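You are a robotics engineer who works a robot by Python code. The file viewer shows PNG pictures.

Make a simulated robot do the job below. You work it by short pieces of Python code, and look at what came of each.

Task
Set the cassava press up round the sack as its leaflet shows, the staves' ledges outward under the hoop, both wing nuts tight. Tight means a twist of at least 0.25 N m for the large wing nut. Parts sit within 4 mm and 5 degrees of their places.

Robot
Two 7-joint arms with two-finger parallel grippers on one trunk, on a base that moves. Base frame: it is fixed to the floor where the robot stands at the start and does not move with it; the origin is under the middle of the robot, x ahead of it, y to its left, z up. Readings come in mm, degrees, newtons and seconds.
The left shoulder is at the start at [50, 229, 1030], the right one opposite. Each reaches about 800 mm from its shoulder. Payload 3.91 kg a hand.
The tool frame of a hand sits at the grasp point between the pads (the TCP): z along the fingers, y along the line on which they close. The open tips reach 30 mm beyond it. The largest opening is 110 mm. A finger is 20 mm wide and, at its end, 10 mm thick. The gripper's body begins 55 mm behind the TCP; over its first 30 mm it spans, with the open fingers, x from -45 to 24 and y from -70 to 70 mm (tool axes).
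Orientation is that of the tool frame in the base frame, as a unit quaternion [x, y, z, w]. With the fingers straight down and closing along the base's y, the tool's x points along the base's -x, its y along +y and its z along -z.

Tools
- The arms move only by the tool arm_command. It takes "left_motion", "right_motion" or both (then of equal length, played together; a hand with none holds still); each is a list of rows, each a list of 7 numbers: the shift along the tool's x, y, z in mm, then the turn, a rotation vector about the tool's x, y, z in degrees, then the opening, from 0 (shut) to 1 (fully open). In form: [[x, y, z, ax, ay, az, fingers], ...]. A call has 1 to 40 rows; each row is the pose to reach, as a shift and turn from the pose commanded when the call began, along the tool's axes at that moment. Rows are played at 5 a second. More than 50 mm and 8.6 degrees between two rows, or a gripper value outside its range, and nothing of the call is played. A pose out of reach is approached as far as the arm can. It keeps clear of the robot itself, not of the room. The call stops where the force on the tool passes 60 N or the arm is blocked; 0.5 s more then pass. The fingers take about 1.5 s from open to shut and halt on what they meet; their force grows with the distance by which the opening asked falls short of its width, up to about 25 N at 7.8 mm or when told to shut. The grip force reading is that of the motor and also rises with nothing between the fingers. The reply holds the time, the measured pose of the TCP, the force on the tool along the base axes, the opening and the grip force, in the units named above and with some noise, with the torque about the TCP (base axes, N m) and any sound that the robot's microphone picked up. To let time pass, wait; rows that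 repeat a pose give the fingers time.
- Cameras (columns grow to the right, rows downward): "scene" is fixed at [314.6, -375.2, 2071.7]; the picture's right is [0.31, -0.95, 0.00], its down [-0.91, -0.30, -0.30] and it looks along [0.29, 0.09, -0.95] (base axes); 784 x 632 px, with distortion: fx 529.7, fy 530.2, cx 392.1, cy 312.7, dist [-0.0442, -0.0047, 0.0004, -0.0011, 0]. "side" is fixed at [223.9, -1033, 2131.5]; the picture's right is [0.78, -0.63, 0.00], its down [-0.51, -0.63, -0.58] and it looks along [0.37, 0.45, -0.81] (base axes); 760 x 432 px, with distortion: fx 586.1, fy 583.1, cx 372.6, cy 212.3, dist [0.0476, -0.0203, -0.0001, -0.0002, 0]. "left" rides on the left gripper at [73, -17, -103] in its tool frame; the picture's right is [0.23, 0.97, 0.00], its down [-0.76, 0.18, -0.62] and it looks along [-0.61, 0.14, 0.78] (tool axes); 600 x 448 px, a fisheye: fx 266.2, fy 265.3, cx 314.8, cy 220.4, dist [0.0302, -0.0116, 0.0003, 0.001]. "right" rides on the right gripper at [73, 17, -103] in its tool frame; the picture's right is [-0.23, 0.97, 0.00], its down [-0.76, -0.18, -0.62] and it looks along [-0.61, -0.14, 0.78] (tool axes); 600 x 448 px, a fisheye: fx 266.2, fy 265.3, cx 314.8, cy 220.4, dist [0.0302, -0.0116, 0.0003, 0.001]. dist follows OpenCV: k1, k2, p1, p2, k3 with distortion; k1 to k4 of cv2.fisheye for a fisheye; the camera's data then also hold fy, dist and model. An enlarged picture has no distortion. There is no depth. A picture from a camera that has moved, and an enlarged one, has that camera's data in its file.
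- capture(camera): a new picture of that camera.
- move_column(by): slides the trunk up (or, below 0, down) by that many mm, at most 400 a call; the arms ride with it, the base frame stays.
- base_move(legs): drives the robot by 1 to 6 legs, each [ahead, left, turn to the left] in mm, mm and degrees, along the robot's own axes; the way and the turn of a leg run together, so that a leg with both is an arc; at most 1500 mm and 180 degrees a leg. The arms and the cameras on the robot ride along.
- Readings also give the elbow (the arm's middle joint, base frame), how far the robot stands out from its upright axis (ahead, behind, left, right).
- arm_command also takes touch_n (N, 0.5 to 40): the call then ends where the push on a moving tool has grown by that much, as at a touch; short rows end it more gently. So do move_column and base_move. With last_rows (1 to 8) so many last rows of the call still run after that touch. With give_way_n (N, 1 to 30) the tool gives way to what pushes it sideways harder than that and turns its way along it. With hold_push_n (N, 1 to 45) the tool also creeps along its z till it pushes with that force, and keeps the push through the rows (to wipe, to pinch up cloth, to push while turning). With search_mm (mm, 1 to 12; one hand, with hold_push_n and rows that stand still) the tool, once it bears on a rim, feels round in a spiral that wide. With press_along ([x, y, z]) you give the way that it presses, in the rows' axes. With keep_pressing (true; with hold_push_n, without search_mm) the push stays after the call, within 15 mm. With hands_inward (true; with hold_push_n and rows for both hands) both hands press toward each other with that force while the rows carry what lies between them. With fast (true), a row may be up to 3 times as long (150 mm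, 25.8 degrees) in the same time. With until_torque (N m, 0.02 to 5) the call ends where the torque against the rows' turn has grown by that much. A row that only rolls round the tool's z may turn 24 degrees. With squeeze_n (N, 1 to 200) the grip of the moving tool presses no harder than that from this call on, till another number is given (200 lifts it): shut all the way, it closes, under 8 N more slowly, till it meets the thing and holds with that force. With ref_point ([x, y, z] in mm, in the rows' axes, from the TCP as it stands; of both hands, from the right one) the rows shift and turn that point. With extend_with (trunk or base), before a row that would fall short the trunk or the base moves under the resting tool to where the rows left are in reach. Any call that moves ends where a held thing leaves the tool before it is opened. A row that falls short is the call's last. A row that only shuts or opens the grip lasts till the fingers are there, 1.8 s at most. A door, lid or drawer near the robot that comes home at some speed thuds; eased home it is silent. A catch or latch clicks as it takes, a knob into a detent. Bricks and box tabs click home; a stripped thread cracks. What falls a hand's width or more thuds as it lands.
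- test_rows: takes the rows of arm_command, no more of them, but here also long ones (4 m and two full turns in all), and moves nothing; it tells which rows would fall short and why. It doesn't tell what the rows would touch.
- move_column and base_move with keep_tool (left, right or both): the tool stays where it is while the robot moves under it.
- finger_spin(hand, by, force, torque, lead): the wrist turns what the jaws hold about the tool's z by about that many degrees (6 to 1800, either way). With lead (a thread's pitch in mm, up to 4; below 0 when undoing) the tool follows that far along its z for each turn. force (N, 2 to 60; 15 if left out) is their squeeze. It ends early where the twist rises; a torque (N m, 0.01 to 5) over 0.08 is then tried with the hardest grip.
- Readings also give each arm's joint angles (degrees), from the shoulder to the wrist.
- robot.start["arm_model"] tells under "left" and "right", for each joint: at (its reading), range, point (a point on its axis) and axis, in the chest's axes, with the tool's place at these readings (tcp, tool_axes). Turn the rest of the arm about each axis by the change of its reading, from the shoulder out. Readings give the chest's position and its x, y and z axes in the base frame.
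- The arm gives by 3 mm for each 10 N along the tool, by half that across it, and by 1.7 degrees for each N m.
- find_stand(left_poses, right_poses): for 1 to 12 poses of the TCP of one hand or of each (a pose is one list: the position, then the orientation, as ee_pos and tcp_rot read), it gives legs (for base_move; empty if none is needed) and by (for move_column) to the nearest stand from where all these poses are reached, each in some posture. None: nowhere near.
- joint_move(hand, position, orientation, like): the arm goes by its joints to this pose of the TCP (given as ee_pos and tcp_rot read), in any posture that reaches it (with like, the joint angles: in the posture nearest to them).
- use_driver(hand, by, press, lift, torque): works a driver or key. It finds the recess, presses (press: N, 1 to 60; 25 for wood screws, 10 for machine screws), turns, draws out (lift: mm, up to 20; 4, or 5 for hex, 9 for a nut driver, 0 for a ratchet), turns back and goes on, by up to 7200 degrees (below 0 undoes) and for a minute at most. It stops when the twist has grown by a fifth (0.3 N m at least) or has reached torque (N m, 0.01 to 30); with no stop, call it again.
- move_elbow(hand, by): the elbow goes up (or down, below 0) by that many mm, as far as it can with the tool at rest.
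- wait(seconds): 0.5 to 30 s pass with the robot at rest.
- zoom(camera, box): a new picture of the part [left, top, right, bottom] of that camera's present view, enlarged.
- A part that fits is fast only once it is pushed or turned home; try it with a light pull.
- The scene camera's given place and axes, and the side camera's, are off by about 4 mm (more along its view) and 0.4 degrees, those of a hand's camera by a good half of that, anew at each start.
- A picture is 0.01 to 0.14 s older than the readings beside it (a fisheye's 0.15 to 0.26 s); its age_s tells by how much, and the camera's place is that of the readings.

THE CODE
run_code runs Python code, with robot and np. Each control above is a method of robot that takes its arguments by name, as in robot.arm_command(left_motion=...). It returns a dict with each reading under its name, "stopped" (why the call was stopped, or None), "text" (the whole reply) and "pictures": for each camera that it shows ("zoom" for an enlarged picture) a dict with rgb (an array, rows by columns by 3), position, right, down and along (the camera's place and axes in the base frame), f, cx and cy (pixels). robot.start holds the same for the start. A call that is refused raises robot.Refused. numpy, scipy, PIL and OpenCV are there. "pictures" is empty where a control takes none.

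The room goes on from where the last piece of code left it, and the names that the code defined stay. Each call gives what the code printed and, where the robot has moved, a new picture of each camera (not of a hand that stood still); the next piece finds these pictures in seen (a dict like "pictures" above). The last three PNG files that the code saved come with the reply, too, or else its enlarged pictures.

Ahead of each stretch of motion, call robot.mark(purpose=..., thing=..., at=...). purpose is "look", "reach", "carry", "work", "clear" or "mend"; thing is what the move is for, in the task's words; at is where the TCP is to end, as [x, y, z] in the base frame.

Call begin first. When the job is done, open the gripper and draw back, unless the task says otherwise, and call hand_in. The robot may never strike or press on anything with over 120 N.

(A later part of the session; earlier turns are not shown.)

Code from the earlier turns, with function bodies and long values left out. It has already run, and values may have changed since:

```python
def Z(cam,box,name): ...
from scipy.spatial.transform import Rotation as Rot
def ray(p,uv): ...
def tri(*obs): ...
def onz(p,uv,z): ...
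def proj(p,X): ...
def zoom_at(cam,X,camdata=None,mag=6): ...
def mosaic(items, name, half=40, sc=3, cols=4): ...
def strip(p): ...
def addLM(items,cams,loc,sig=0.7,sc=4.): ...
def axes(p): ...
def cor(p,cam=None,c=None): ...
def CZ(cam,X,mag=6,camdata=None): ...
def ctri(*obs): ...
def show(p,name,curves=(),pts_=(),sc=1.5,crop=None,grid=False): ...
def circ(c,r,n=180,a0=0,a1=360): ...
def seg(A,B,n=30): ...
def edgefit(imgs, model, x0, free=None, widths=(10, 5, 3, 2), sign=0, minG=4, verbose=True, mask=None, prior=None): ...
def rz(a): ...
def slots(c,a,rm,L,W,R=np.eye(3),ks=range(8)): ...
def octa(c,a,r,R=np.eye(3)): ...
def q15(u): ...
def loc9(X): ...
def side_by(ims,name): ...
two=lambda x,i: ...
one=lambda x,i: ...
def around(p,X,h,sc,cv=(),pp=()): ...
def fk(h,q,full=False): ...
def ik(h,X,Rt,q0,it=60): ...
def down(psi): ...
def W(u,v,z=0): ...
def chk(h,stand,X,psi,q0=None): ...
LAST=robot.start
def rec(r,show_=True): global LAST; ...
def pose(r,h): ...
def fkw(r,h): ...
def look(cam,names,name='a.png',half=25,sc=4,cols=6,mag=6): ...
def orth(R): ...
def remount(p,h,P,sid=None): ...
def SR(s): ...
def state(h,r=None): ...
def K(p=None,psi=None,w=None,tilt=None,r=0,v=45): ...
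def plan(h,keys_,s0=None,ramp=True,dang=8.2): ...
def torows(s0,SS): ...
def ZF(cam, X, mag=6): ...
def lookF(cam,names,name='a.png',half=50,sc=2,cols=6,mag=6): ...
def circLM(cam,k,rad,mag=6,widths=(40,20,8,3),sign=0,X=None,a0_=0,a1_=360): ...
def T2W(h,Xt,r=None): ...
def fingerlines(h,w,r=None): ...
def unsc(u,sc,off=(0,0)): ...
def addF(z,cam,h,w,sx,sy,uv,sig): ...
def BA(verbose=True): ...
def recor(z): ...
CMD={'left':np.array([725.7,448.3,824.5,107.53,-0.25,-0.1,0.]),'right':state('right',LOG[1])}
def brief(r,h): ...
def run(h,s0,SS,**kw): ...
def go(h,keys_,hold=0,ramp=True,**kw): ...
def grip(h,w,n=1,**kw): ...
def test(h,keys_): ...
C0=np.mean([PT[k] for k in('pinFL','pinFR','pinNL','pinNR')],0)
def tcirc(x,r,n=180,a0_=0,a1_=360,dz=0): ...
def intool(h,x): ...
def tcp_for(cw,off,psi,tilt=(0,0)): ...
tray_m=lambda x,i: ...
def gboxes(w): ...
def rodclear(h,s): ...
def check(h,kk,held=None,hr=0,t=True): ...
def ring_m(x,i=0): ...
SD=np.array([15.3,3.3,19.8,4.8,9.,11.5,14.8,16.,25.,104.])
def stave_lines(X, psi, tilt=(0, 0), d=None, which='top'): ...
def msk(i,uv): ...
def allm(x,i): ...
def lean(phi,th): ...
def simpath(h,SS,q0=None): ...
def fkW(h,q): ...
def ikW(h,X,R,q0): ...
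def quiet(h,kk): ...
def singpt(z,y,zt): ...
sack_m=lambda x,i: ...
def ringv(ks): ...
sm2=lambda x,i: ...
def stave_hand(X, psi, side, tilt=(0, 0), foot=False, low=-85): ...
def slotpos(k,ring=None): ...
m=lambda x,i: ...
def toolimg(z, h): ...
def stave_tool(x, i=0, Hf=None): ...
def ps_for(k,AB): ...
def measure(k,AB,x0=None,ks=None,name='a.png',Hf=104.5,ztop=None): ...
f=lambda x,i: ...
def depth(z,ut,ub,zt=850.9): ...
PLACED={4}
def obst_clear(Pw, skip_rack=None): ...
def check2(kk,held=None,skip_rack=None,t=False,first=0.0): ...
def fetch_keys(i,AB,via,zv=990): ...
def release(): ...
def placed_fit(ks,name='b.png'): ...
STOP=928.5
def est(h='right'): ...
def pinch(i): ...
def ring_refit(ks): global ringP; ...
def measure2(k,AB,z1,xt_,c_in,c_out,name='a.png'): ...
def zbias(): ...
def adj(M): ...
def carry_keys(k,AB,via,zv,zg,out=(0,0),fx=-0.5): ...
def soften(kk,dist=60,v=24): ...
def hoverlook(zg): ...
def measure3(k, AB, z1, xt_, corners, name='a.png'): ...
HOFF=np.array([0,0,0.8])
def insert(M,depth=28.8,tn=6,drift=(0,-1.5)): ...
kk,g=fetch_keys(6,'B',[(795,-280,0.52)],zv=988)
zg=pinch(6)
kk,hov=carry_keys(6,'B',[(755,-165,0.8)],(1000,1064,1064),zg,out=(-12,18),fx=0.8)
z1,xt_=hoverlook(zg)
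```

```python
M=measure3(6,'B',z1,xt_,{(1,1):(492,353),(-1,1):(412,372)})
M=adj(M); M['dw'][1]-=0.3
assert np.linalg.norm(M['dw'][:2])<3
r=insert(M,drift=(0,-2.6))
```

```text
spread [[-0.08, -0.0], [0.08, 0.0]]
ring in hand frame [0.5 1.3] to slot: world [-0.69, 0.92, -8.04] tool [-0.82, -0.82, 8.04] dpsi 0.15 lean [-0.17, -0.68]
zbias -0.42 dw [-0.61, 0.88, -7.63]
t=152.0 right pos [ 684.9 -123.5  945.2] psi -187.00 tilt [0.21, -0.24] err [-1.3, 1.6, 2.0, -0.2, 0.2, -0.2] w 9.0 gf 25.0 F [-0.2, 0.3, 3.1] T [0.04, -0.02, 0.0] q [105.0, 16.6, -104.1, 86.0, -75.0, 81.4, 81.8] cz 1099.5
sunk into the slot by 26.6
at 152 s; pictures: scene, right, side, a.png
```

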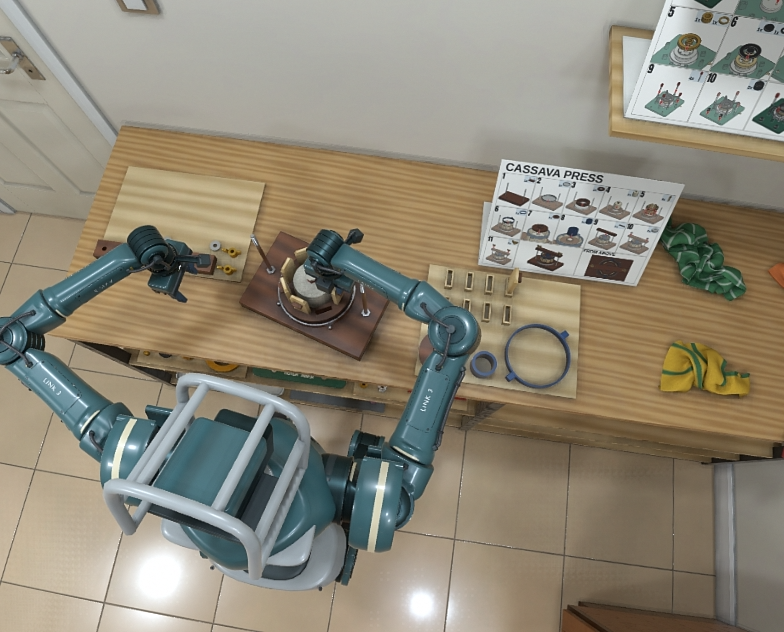

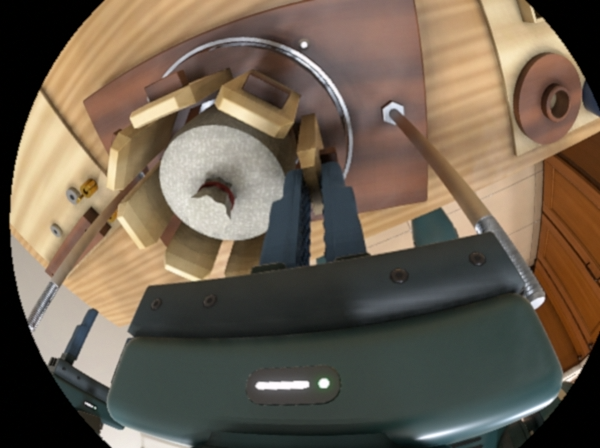

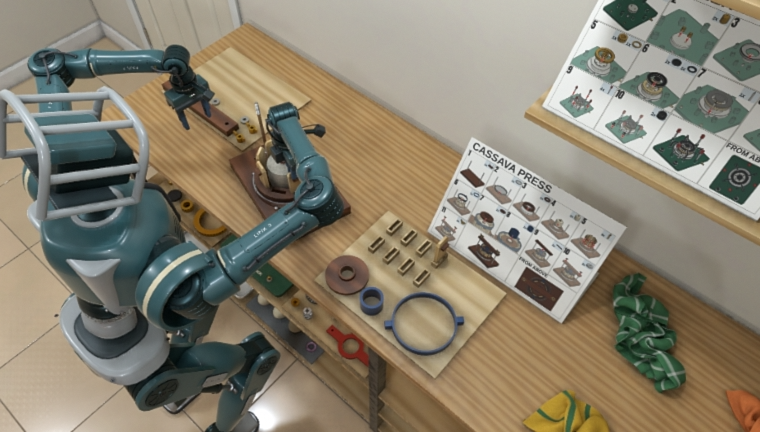

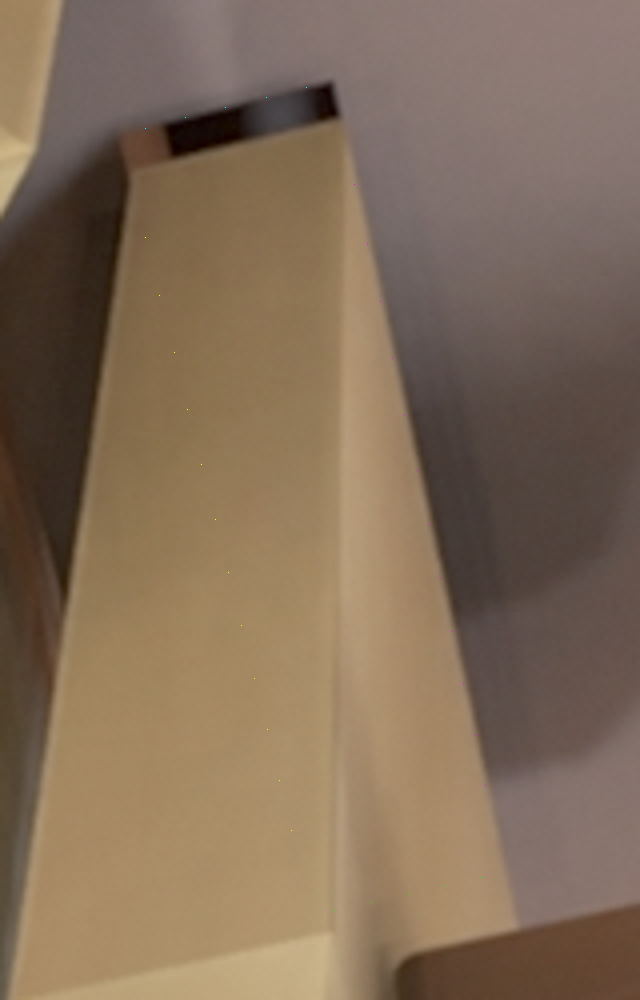

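```python
PLACED.add(6)
GOFF=np.array([0.3,-0.6,1.2])
kk,g=fetch_keys(7,'B',[(765,-150,0.2)],zv=995)
kk[1]['r']=50
check2(kk,skip_rack=7,first=25,t=True)
r=release()
robot.mark(purpose='reach',thing='stave',at=g.tolist())
r=go('right',kk)
ring_refit([[5],[5]])
o=placed_fit([4,3,2,1,0,7,6])
```

```text
16 rows {'rod': 44.7, 'sack': 44.6, 'ring': 93.5, 'spacer': 183.2, 'placed': 16.0, 'hand-rod': np.float64(12.9)}
(16, 'every row is in reach')
t=152.7 right pos [ 685.8 -123.8  942.9] psi -187.00 tilt [0.34, -0.14] err [-0.4, 1.3, -0.3, -0.2, 0.3, -0.1] w 18.8 gf 0.0 F [0.1, -0.3, 0.2] T [-0.02, -0.01, 0.0] q [104.9, 16.6, -104.2, 86.0, -75.1, 81.3, 81.8] cz 1099.5
t=156.2 right pos [ 861.2 -519.7  905.8] psi -170.71 tilt [0.0, 0.0] err [-1.8, -0.1, -1.7, -0.3, 0.0, 0.0] w 18.9 gf 0.2 F [0.5, -0.6, 0.5] T [-0.03, -0.02, 0.01] q [94.7, 39.9, -104.6, 37.4, -78.6, 86.0, -4.5] cz 1097.0
fit [695.51, -58.24, 850.94, 0.0, 0.0, -6.75] n 68 inl 1.0 med 0.12
ring off board centre [-0.3  2. ] yaw 0.57
4 top z 928.5 radial,tangential off [-0.1 -0.9]
3 top z 929.3 radial,tangential off [ 0.3 -0.7]
2 top z 929.0 radial,tangential off [0.3 0.1]
1 top z 928.7 radial,tangential off [0.9 0.2]
0 top z 928.9 radial,tangential off [0.3 0.5]
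7 top z 929.2 radial,tangential off [0.2 0.2]
6 top z 928.7 radial,tangential off [0.  0.2]
at 156 s; pictures: scene, right, side, b.png
```

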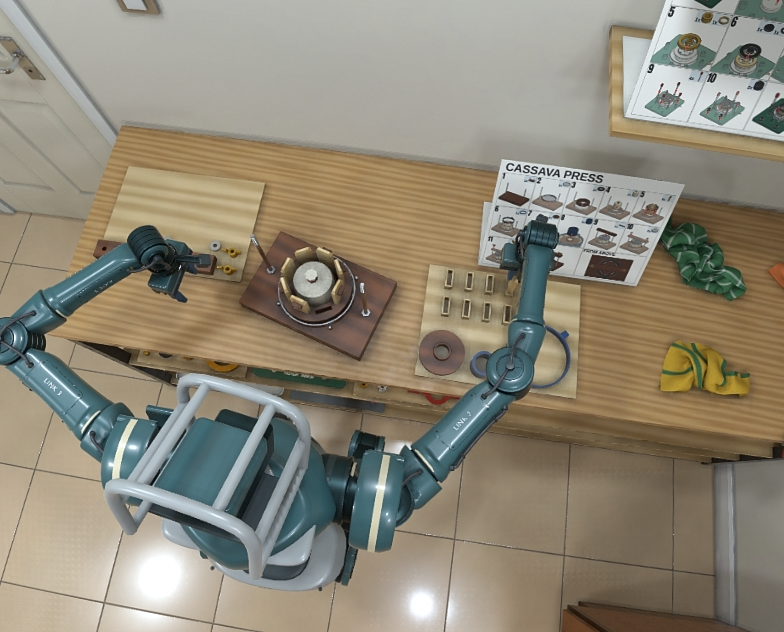

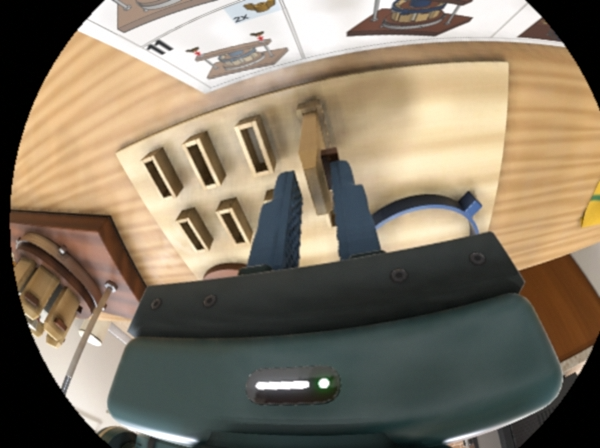

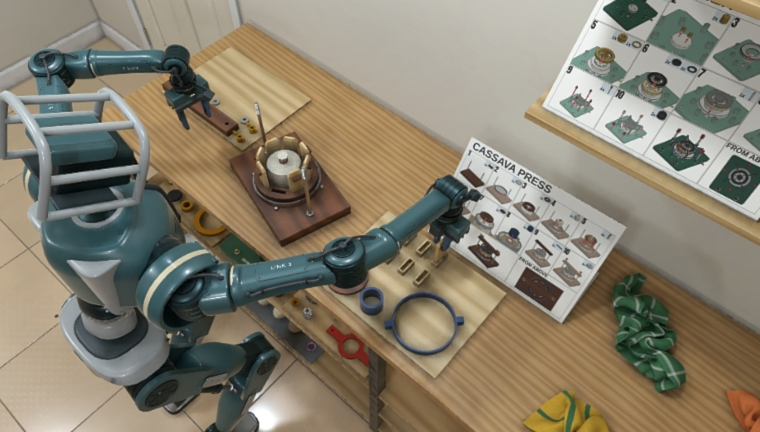

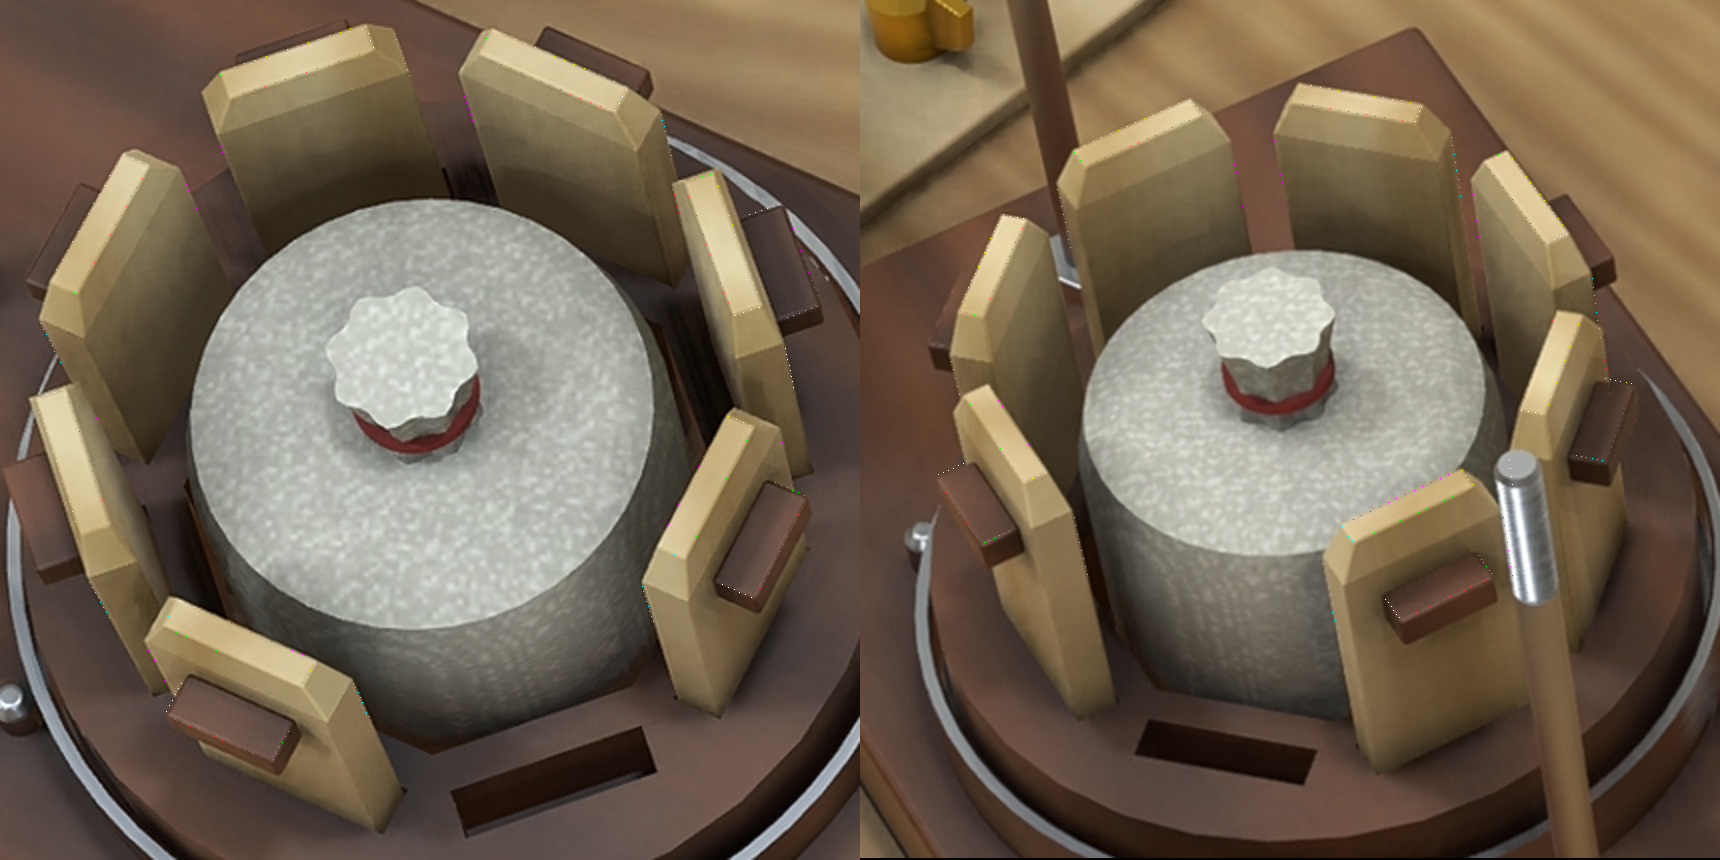

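```python
zg=pinch(7); print(zg)
p0=CMD['right'][:3].copy(); sp_,th=slotpos(5); ps=ps_for(5,'B'); hov=tcp_for(sp_+[0,0,7.5],[0.8,0.5,zg+105.3],ps)+HOFF
outp=hov+rz(th)@[48,0,18]
kk=[K(p=p0+[0,0,22],v=13,r=2),K(p=p0+[-20,12,70],r=40,v=40),K(p=[612,-240,998],psi=-220,r=70),K(p=outp,psi=ps,r=22),K(p=hov+[0,0,14],r=10,v=20),K(p=hov,v=15)]
print(ps); check2(kk,'B',t=True,first=25)
```

```text
pinch offset (tool) [ 1.  -0.4 -0.8]
t=157.2 right pos [ 861.1 -519.3  906.3] psi -170.71 tilt [0.0, 0.0] err [-1.9, 0.3, -1.2, -0.3, 0.0, 0.0] w 8.7 gf 24.8 F [-0.9, -0.1, 0.7] T [-0.01, 0.03, -0.02] q [94.8, 40.0, -104.6, 37.6, -78.6, 85.9, -4.3] cz 1097.0
13.703061320532584
-231.7485223703371
18 rows {'rod': 45.6, 'sack': 11.7, 'ring': 8.2, 'spacer': 109.1, 'placed': 8.7, 'hand-rod': np.float64(31.1)}
(18, 'every row is in reach')
at 157 s; pictures: scene, right, side
```

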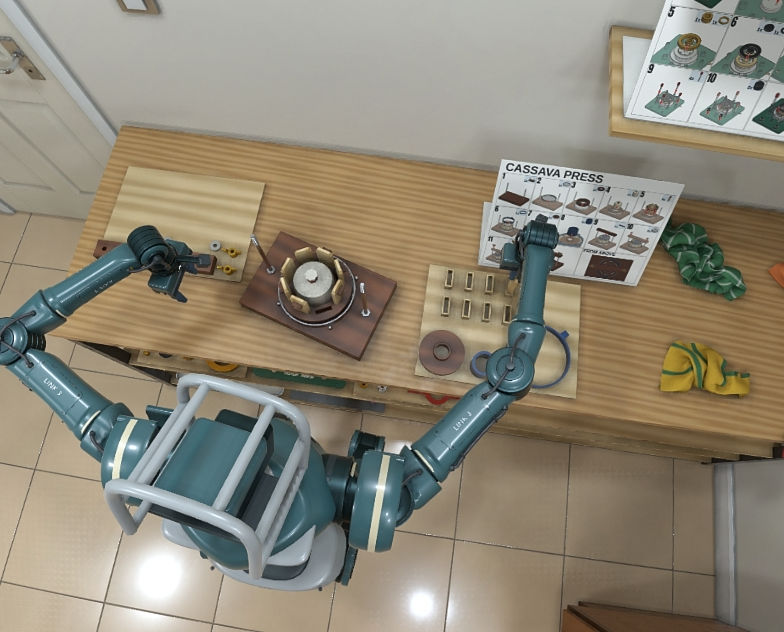

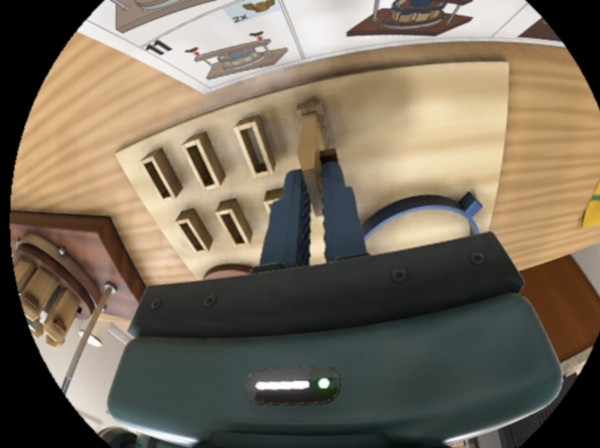

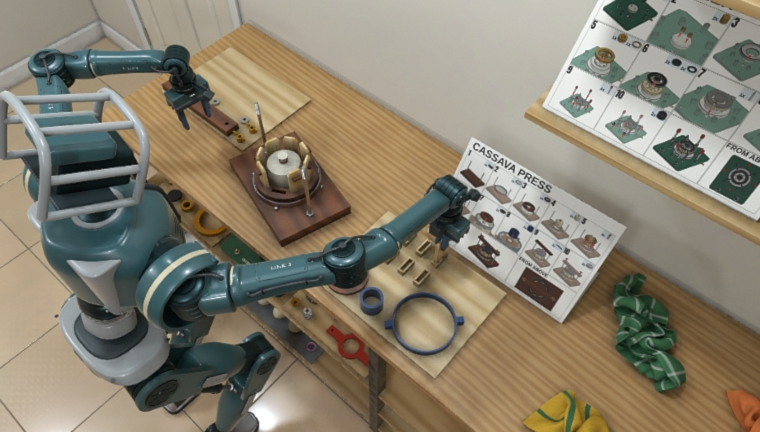

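```python
kk[3]['v']=34
robot.mark(purpose='carry',thing='stave',at=(hov-[0,0,36]).tolist())
r=go('right',kk,hold=2)
z1,xt_=hoverlook(zg)
```

```text
t=161.5 right pos [643.1 -96.3 977.3] psi -231.85 tilt [0.05, -0.15] err [-0.6, 1.8, -0.9, -0.1, 0.1, -0.2] w 8.7 gf 25.0 F [-0.2, 0.5, 0.7] T [-0.02, 0.03, -0.01] q [111.5, 13.1, -104.2, 90.2, -69.0, 81.3, 133.0] cz 1097.5
fit [1.49, -0.19, 13.7, 0.95, 0.38, 104.5] n 113 inl 0.85 med 0.27
at 162 s; pictures: scene, right, side, a.png
```

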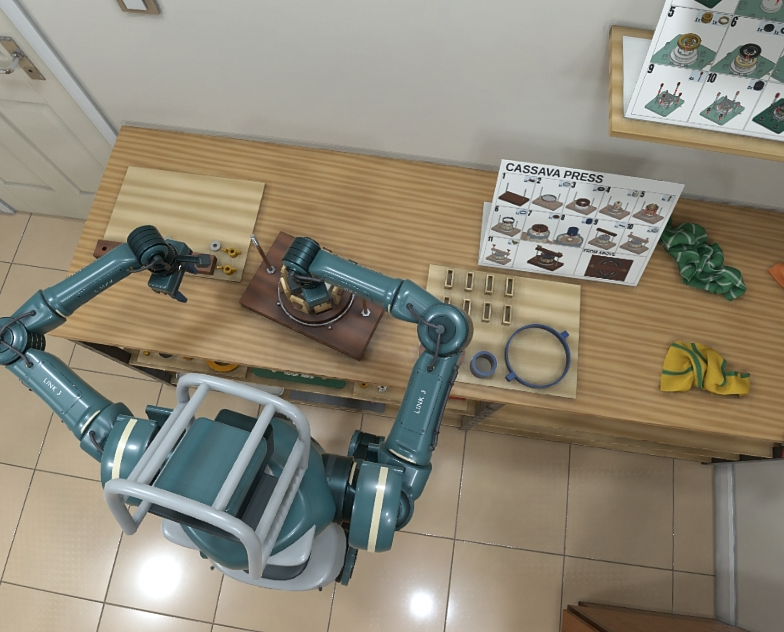

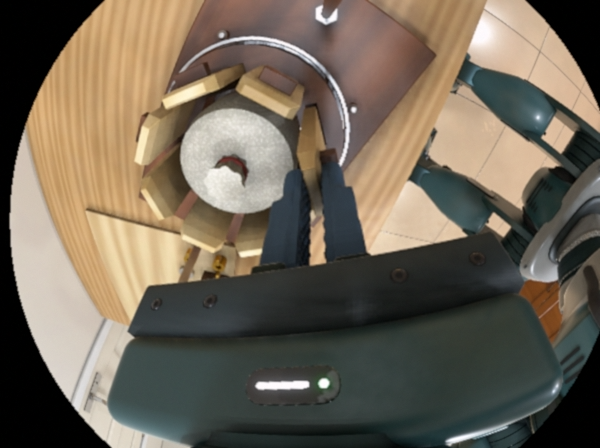

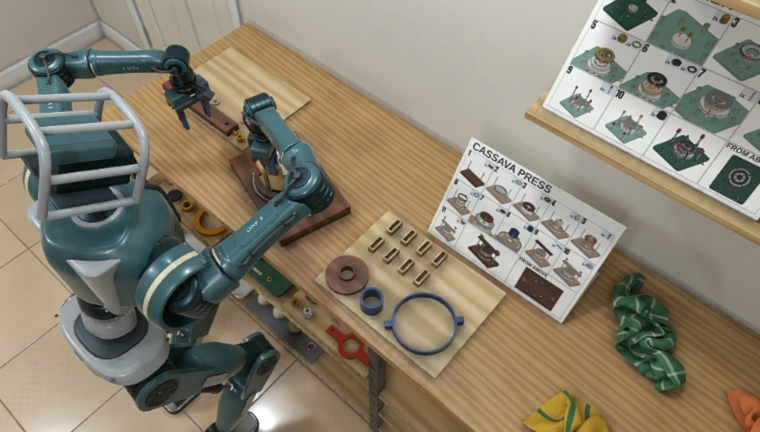

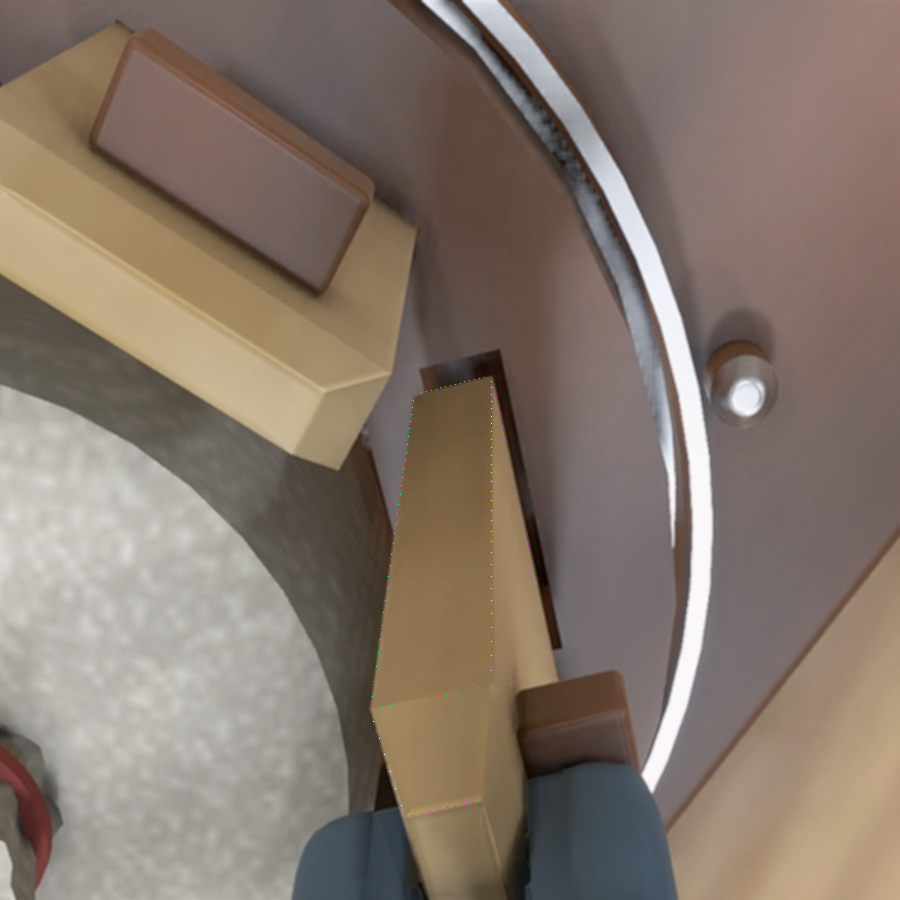

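```python
M=measure3(5,'B',z1,xt_,{(1,1):(499,349),(-1,1):(419,368),(1,-1):(562,648)},name=None)
M=adj(M); M['dw'][1]-=0.3
assert np.linalg.norm(M['dw'][:2])<3
r=insert(M,drift=(0,-2.6))
H1=ZF('scene',[709,-629,805]);H2=ZF('side',[709,-629,805])
def hoop_m(x,i=0,lugs=(0,180),arc=(0,360)):
    R=Rot.from_rotvec(np.radians([x[3],x[4],0])).as_matrix()@rz(x[5]); out=[circ([0,0,0],79.75,120,*arc)@R.T+x[:3],circ([0,0,0],75.45,120,*arc)@R.T+x[:3]]
    for a_ in lugs:
        Q=R@rz(a_)
        for A_,B_ in(((82,-7,0),(95,-7,0)),((96,-6,0),(96,6,0)),((95,7,0),(82,7,0))): out.append(seg(A_,B_,10)@Q.T+x[:3])
    return out
xh=edgefit([H1,H2],hoop_m,[709.5,-629.5,807,0,0,-35.6],free=[0,1,2,5],widths=(6,3,2))
side_by([around(H1,xh[:3],220,1.8,hoop_m(xh)),around(H2,xh[:3],260,1.6,hoop_m(xh))],'a.png')
```

```text
spread [[-0.11, 0.01], [0.04, 0.12], [0.07, -0.13]]
ring in hand frame [-0.4  0.8] to slot: world [-0.31, -1.01, -7.36] tool [0.59, 0.89, 7.36] dpsi 0.1 lean [-0.28, 0.09]
zbias 0.02 dw [-0.31, -1.01, -7.37]
t=164.2 right pos [ 642.5 -101.   941.8] psi -231.85 tilt [0.16, -0.2] err [-0.9, 1.0, -0.3, -0.2, 0.2, -0.2] w 8.7 gf 25.4 F [0.4, 1.2, 0.0] T [0.08, -0.03, 0.03] q [108.5, 13.6, -106.5, 92.1, -72.3, 77.7, 134.1] cz 1097.5
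sunk into the slot by 28.1
fit [709.2, -629.57, 807.4, 0.0, 0.0, -35.83] n 566 inl 0.94 med 0.25
at 164 s; pictures: scene, right, side, a.png
```

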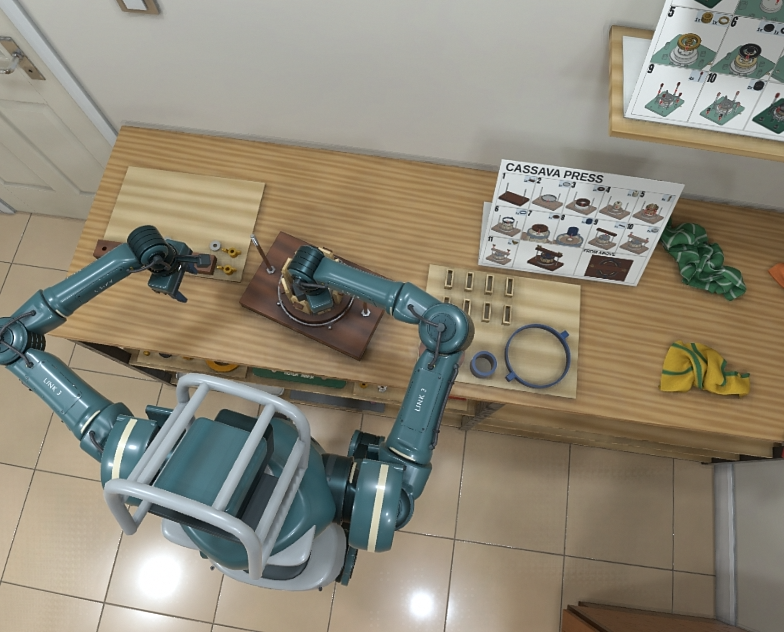

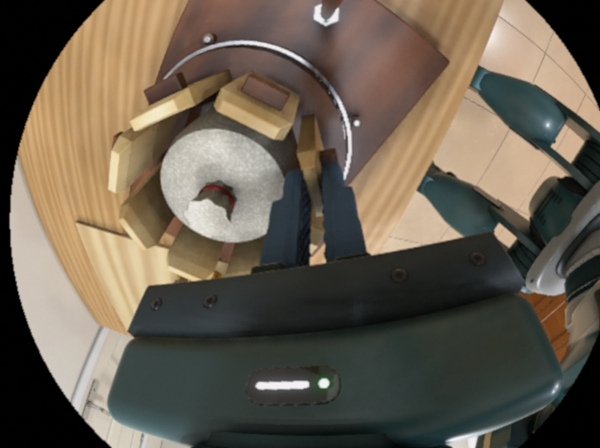

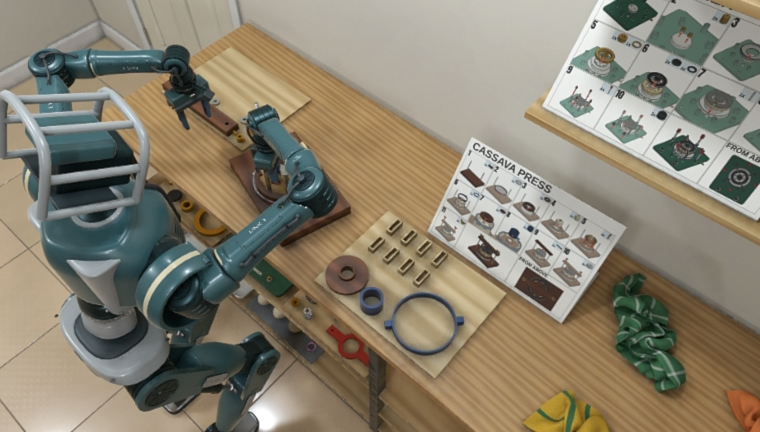

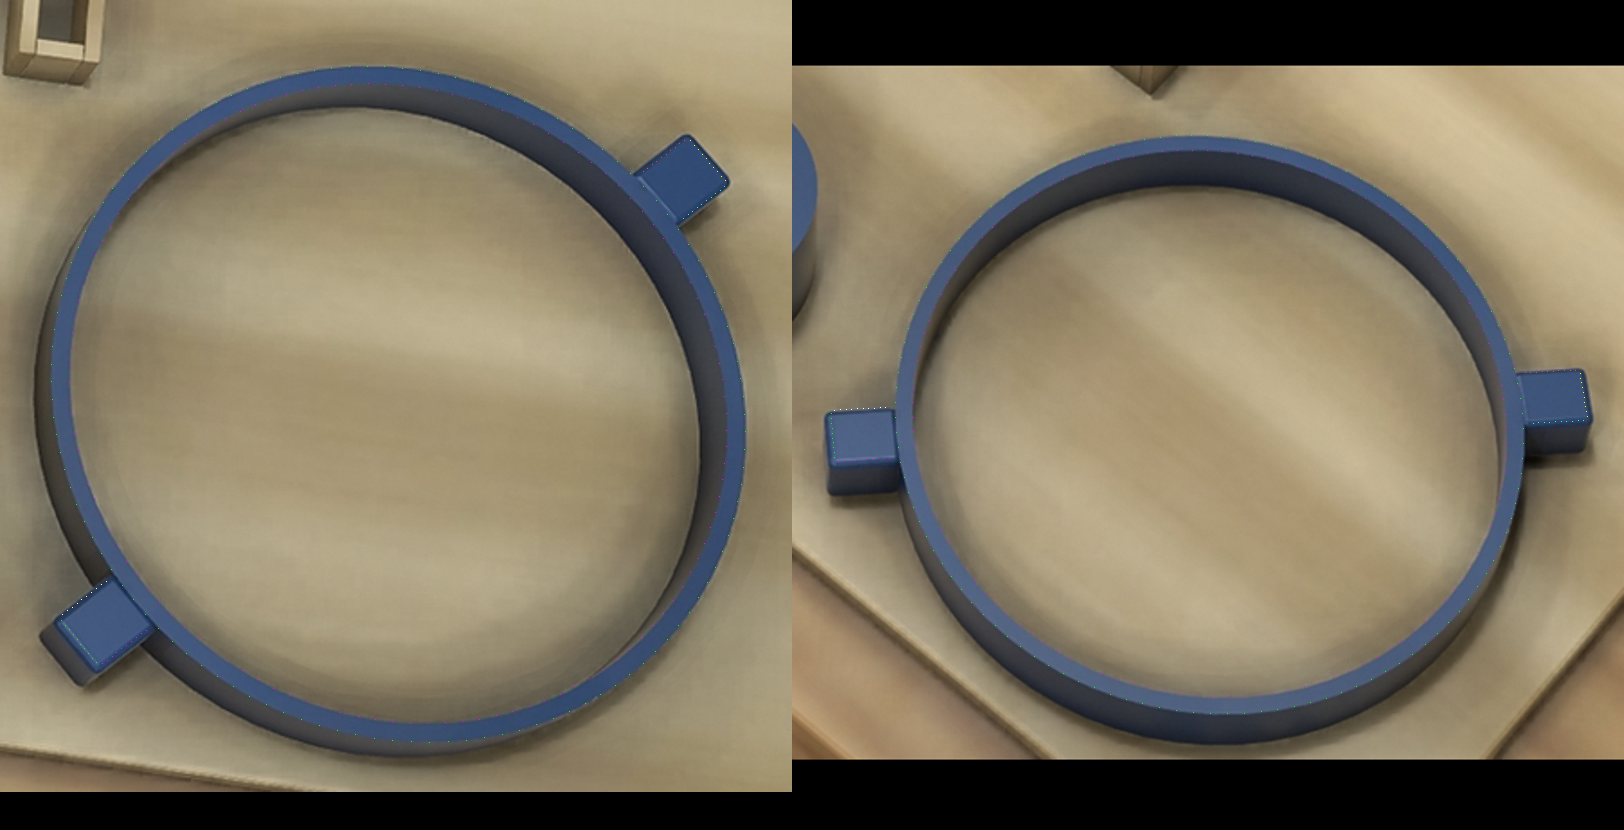

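```python
PLACED.add(5)
psH=xh[5]-180; gH=np.array([xh[0],xh[1],0])+rz(xh[5])@[-91.3,0,819.5]; print(gH,psH)
p0=CMD['right'][:3].copy()
kk=[K(p=p0+[0,0,45],r=22,v=30),K(p=[600,-190,985],psi=-228,w=22,r=60),K(p=gH+[0,0,85],psi=psH,w=30,r=45),K(p=gH+[0,0,27],v=25)]
check2(kk,first=25,t=True)
r=release()
robot.mark(purpose='reach',thing='hoop',at=gH.tolist())
r=go('right',kk,hold=2)
zh=ZF('right',xh[:3]+rz(xh[5])@[-30,0,0],2.2)
xh2=edgefit([zh],lambda x,i:hoop_m(x,lugs=(180,)),xh,free=[0,1,2,5],widths=(8,4,2)); print(xh2-xh)
show(zh,'a.png',hoop_m(xh2),sc=1.5)
o=placed_fit(range(8))
```

```text
[ 635.2 -576.1  819.5] -215.8330478742179
16 rows {'rod': 40.6, 'sack': 42.9, 'ring': 90.6, 'spacer': 14.1, 'placed': 13.1, 'hand-rod': np.float64(17.5)}
(16, 'every row is in reach')
t=164.8 right pos [ 643.9 -101.2  942. ] psi -231.85 tilt [-0.0, 0.26] err [0.5, 0.8, -0.1, -0.2, -0.0, 0.3] w 19.0 gf 0.0 F [1.0, 0.4, -0.5] T [-0.02, 0.03, 0.01] q [108.3, 13.4, -106.5, 91.6, -71.9, 78.0, 133.7] cz 1097.5
t=168.5 right pos [ 634.7 -575.7  843.3] psi -216.11 tilt [0.0, 0.0] err [-0.5, 0.4, -3.2, -0.3, 0.0, 0.0] w 28.8 gf 0.1 F [0.1, 0.0, -0.3] T [-0.01, -0.02, 0.04] q [102.6, 88.4, -115.1, 104.9, -92.8, 77.8, 61.2] cz 1100.7
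fit [710.01, -630.25, 807.68, 0.0, 0.0, -35.07] n 136 inl 0.91 med 0.03
[ 0.8 -0.7  0.3  0.   0.   0.8]
0 top z 929.4 radial,tangential off [ 0.7 -0.6]
1 top z 928.8 radial,tangential off [-0.  -0.5]
2 top z 929.0 radial,tangential off [-1.5  0.5]
3 top z 929.3 radial,tangential off [-1.4  1.1]
4 top z 928.3 radial,tangential off [-0.8  1.8]
5 top z 928.1 radial,tangential off [-0.1  0.1]
Traceback (most recent call last):
  File "code91", line 12, in <module>
    o=placed_fit(range(8))
  File "code64", line 14, in placed_fit
    c,th=slotpos(k); x=edgefit([T1,T2],mm,[c[0],c[1],STOP,th],free=[0,1,2],widths=(4,3,2,1.5),minG=2.5,verbose=False); out[k]=x
                       ~~~~~~~^^^^^^^^^^^^^^^^^^^^^^^^^^^^^^^^^^^^^^^^^^^^^^^^^^^^^^^^^^^^^^^^^^^^^^^^^^^^^^^^^^^^^^^
  File "code13", line 32, in edgefit
    s=least_squares(res,x[free],loss='cauchy',f_scale=max(0.5,w/4)); x[free]=s.x
  File "code13", line 29, in res
    r=[((P(xx,i)-T[i][0])*T[i][1]).sum(1)[T[i][2]] for i in range(len(imgs))]
         ~~~~~~~^~~~~~~~
ValueError: operands could not be broadcast together with shapes (48,2) (72,2)
at 169 s; pictures: scene, right, side, a.png
```

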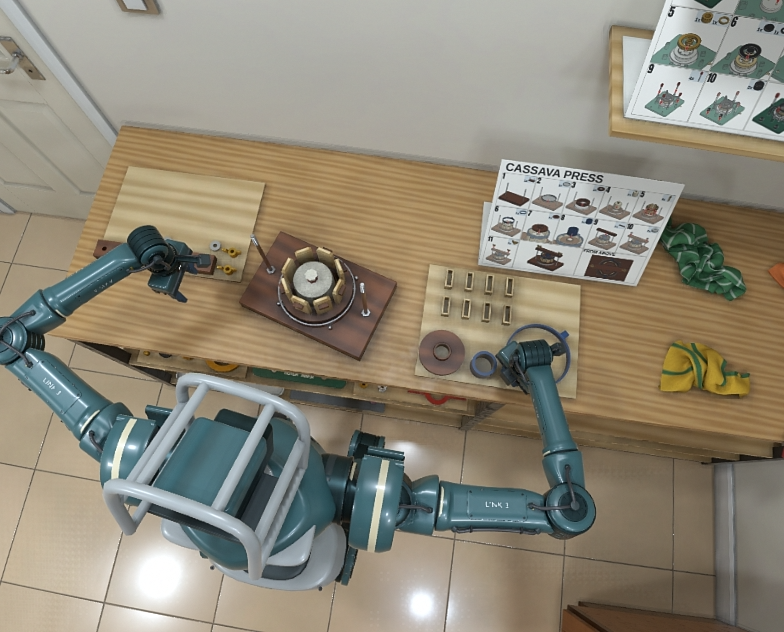

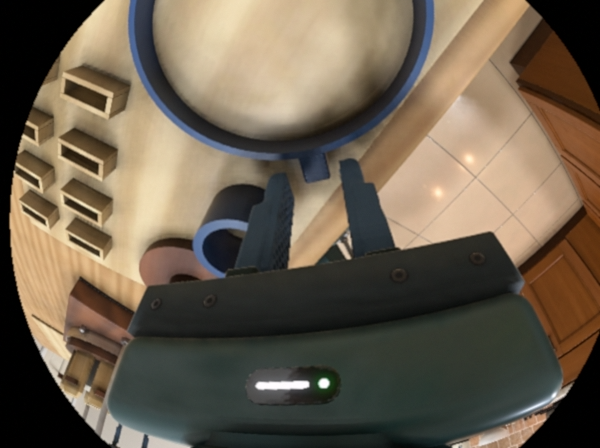

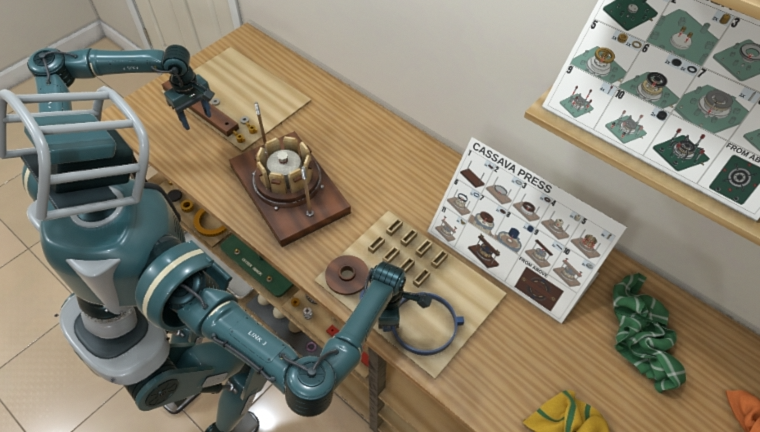

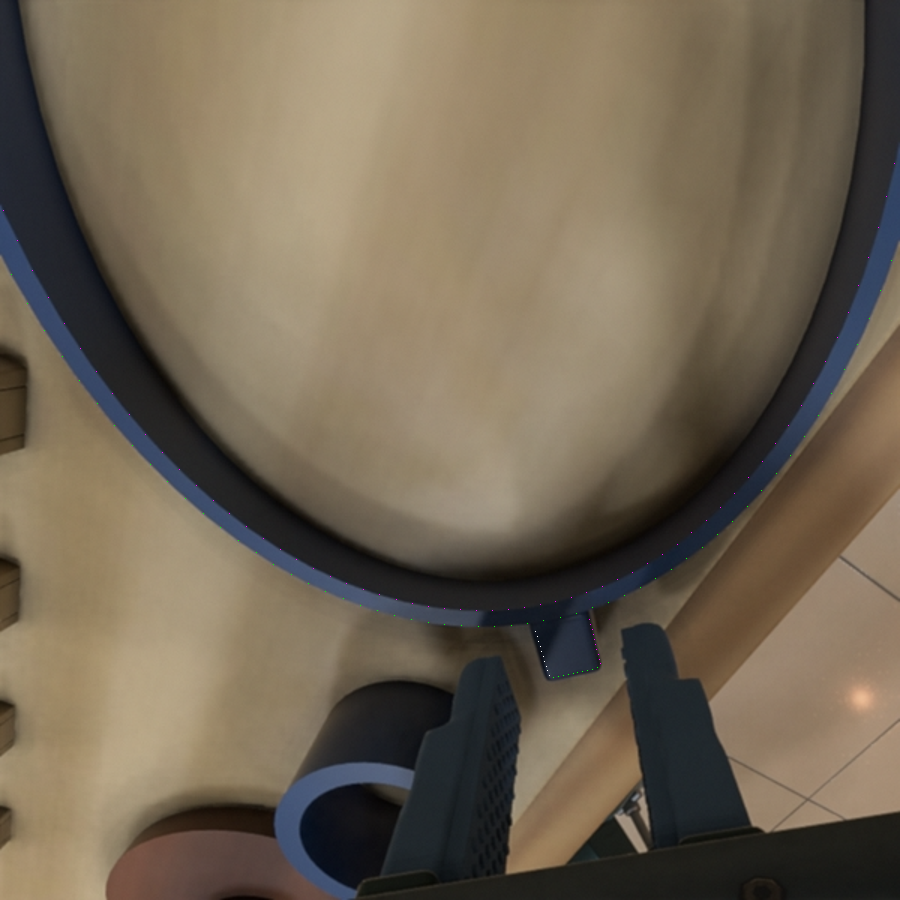

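```python
def placed_fit(ks,name='b.png'):
    T1=ZF('scene',[695,-59,890]);T2=ZF('side',[695,-59,890]); out={}
    def mk(c,th):
        def mm(x,i):
            a1,b1,a2,b2,h1,lw,lo,lt,lb,H=SD; R=rz(x[3]-90); E=[]
            def e(A,B,n=12,m=.1):
                A=np.array(A,float);B=np.array(B,float);E.append(seg(A+(B-A)*m,B-(B-A)*m,n)@R.T+x[:3])
            e((-a1,b1,0),(a1,b1,0));e((-a1,-b1,0),(a1,-b1,0));e((a1,-b1,0),(a1,b1,0),4);e((-a1,-b1,0),(-a1,b1,0),4)
            L=rz(th-90).T@((T1,T2)[i]['position']-c)
            if L[1]>-60: e((-lw,lo,-lt),(lw,lo,-lt));e((lw,b2+2,-lt),(lw,lo,-lt),6);e((-lw,b2+2,-lt),(-lw,lo,-lt),6)
            sy=1 if L[1]>0 else -1; sx=1 if L[0]>0 else -1
            e((-sx*a2,sy*b2,-h1),(-sx*a2,sy*b2,-35),8); e((sx*a2,-sy*b2,-h1),(sx*a2,-sy*b2,-35),8)
            return E
        return mm
    ms={}
    for k in ks:
        c,th=slotpos(k); ms[k]=mk(c,th); x=edgefit([T1,T2],ms[k],[c[0],c[1],STOP,th],free=[0,1,2],widths=(5,3,2,1.5),minG=2.5,verbose=False); out[k]=x
    cen=np.mean([out[k][:3] for k in ks],0); print('centre',cen,cen[:2]-C0[:2])
    for k in ks: print(k,'top z',round(out[k][2],1),'r,t',np.round((rz(-out[k][3])@(out[k][:3]-cen))[:2],1),end='; ')
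    side_by([around(T,[695,-59,890],215,2,[cv for k in ks for cv in ms[k](out[k],i)]) for i,T in enumerate((T1,T2))],name); return out,cen
o,stC=placed_fit(range(8)); print()
T1=ZF('scene',[695,-59,890]);T2=ZF('side',[695,-59,890])
xk2=edgefit([T1,T2],lambda x,i:[circ(x[:3],45.87,120,*((-80,150) if i==0 else (-30,150)))],[695,-59.5,900.5],widths=(5,3,2)); print('sack',xk2)
p,R=pose(LAST,'right'); g2_=np.array([xh2[0],xh2[1],0])+rz(-35.4)@[-91.3,0,819.9]; d=g2_-p; print(d)
r=go('right',[K(p=CMD['right'][:3]+d*[1,1,0.3],psi=CMD['right'][3]+0.5,w=26,v=10,r=3),K(p=CMD['right'][:3]+d,v=10)])
r=grip('right',0,n=2)
```

```text
centre [695.9 -59.7 928.9] [0.1 0.5]
0 top z 929.5 r,t [66.   0.8]; 1 top z 928.9 r,t [66.3  0.9]; 2 top z 929.0 r,t [65.7  1.1]; 3 top z 929.3 r,t [65.8  0.6]; 4 top z 928.5 r,t [65.7  0.6]; 5 top z 928.4 r,t [65.3  1.4]; 6 top z 928.6 r,t [66.3 -1.1]; 7 top z 929.1 r,t [66.3  1.1]; 
fit [695.0, -58.55, 900.24] n 240 inl 1.0 med 0.23
sack [695.  -58.5 900.2]
[  0.9  -1.7 -23.4]
t=169.6 right pos [ 634.8 -575.9  821.6] psi -215.64 tilt [0.04, 0.11] err [-1.3, 1.9, -1.5, -0.3, 0.0, 0.1] w 25.9 gf 0.0 F [-0.4, 0.1, -0.6] T [-0.01, -0.01, 0.02] q [99.7, 87.1, -116.6, 103.3, -93.4, 73.6, 60.5] cz 1100.7
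t=170.6 right pos [ 634.7 -576.   821.6] psi -215.64 tilt [0.04, 0.11] err [-1.4, 1.8, -1.5, -0.3, 0.0, 0.1] w 15.8 gf 25.5 F [-0.1, 0.7, 0.0] T [-0.03, 0.0, -0.02] q [99.7, 87.1, -116.5, 103.3, -93.4, 73.6, 60.5] cz 1100.7
at 171 s; pictures: scene, right, side, b.png
```

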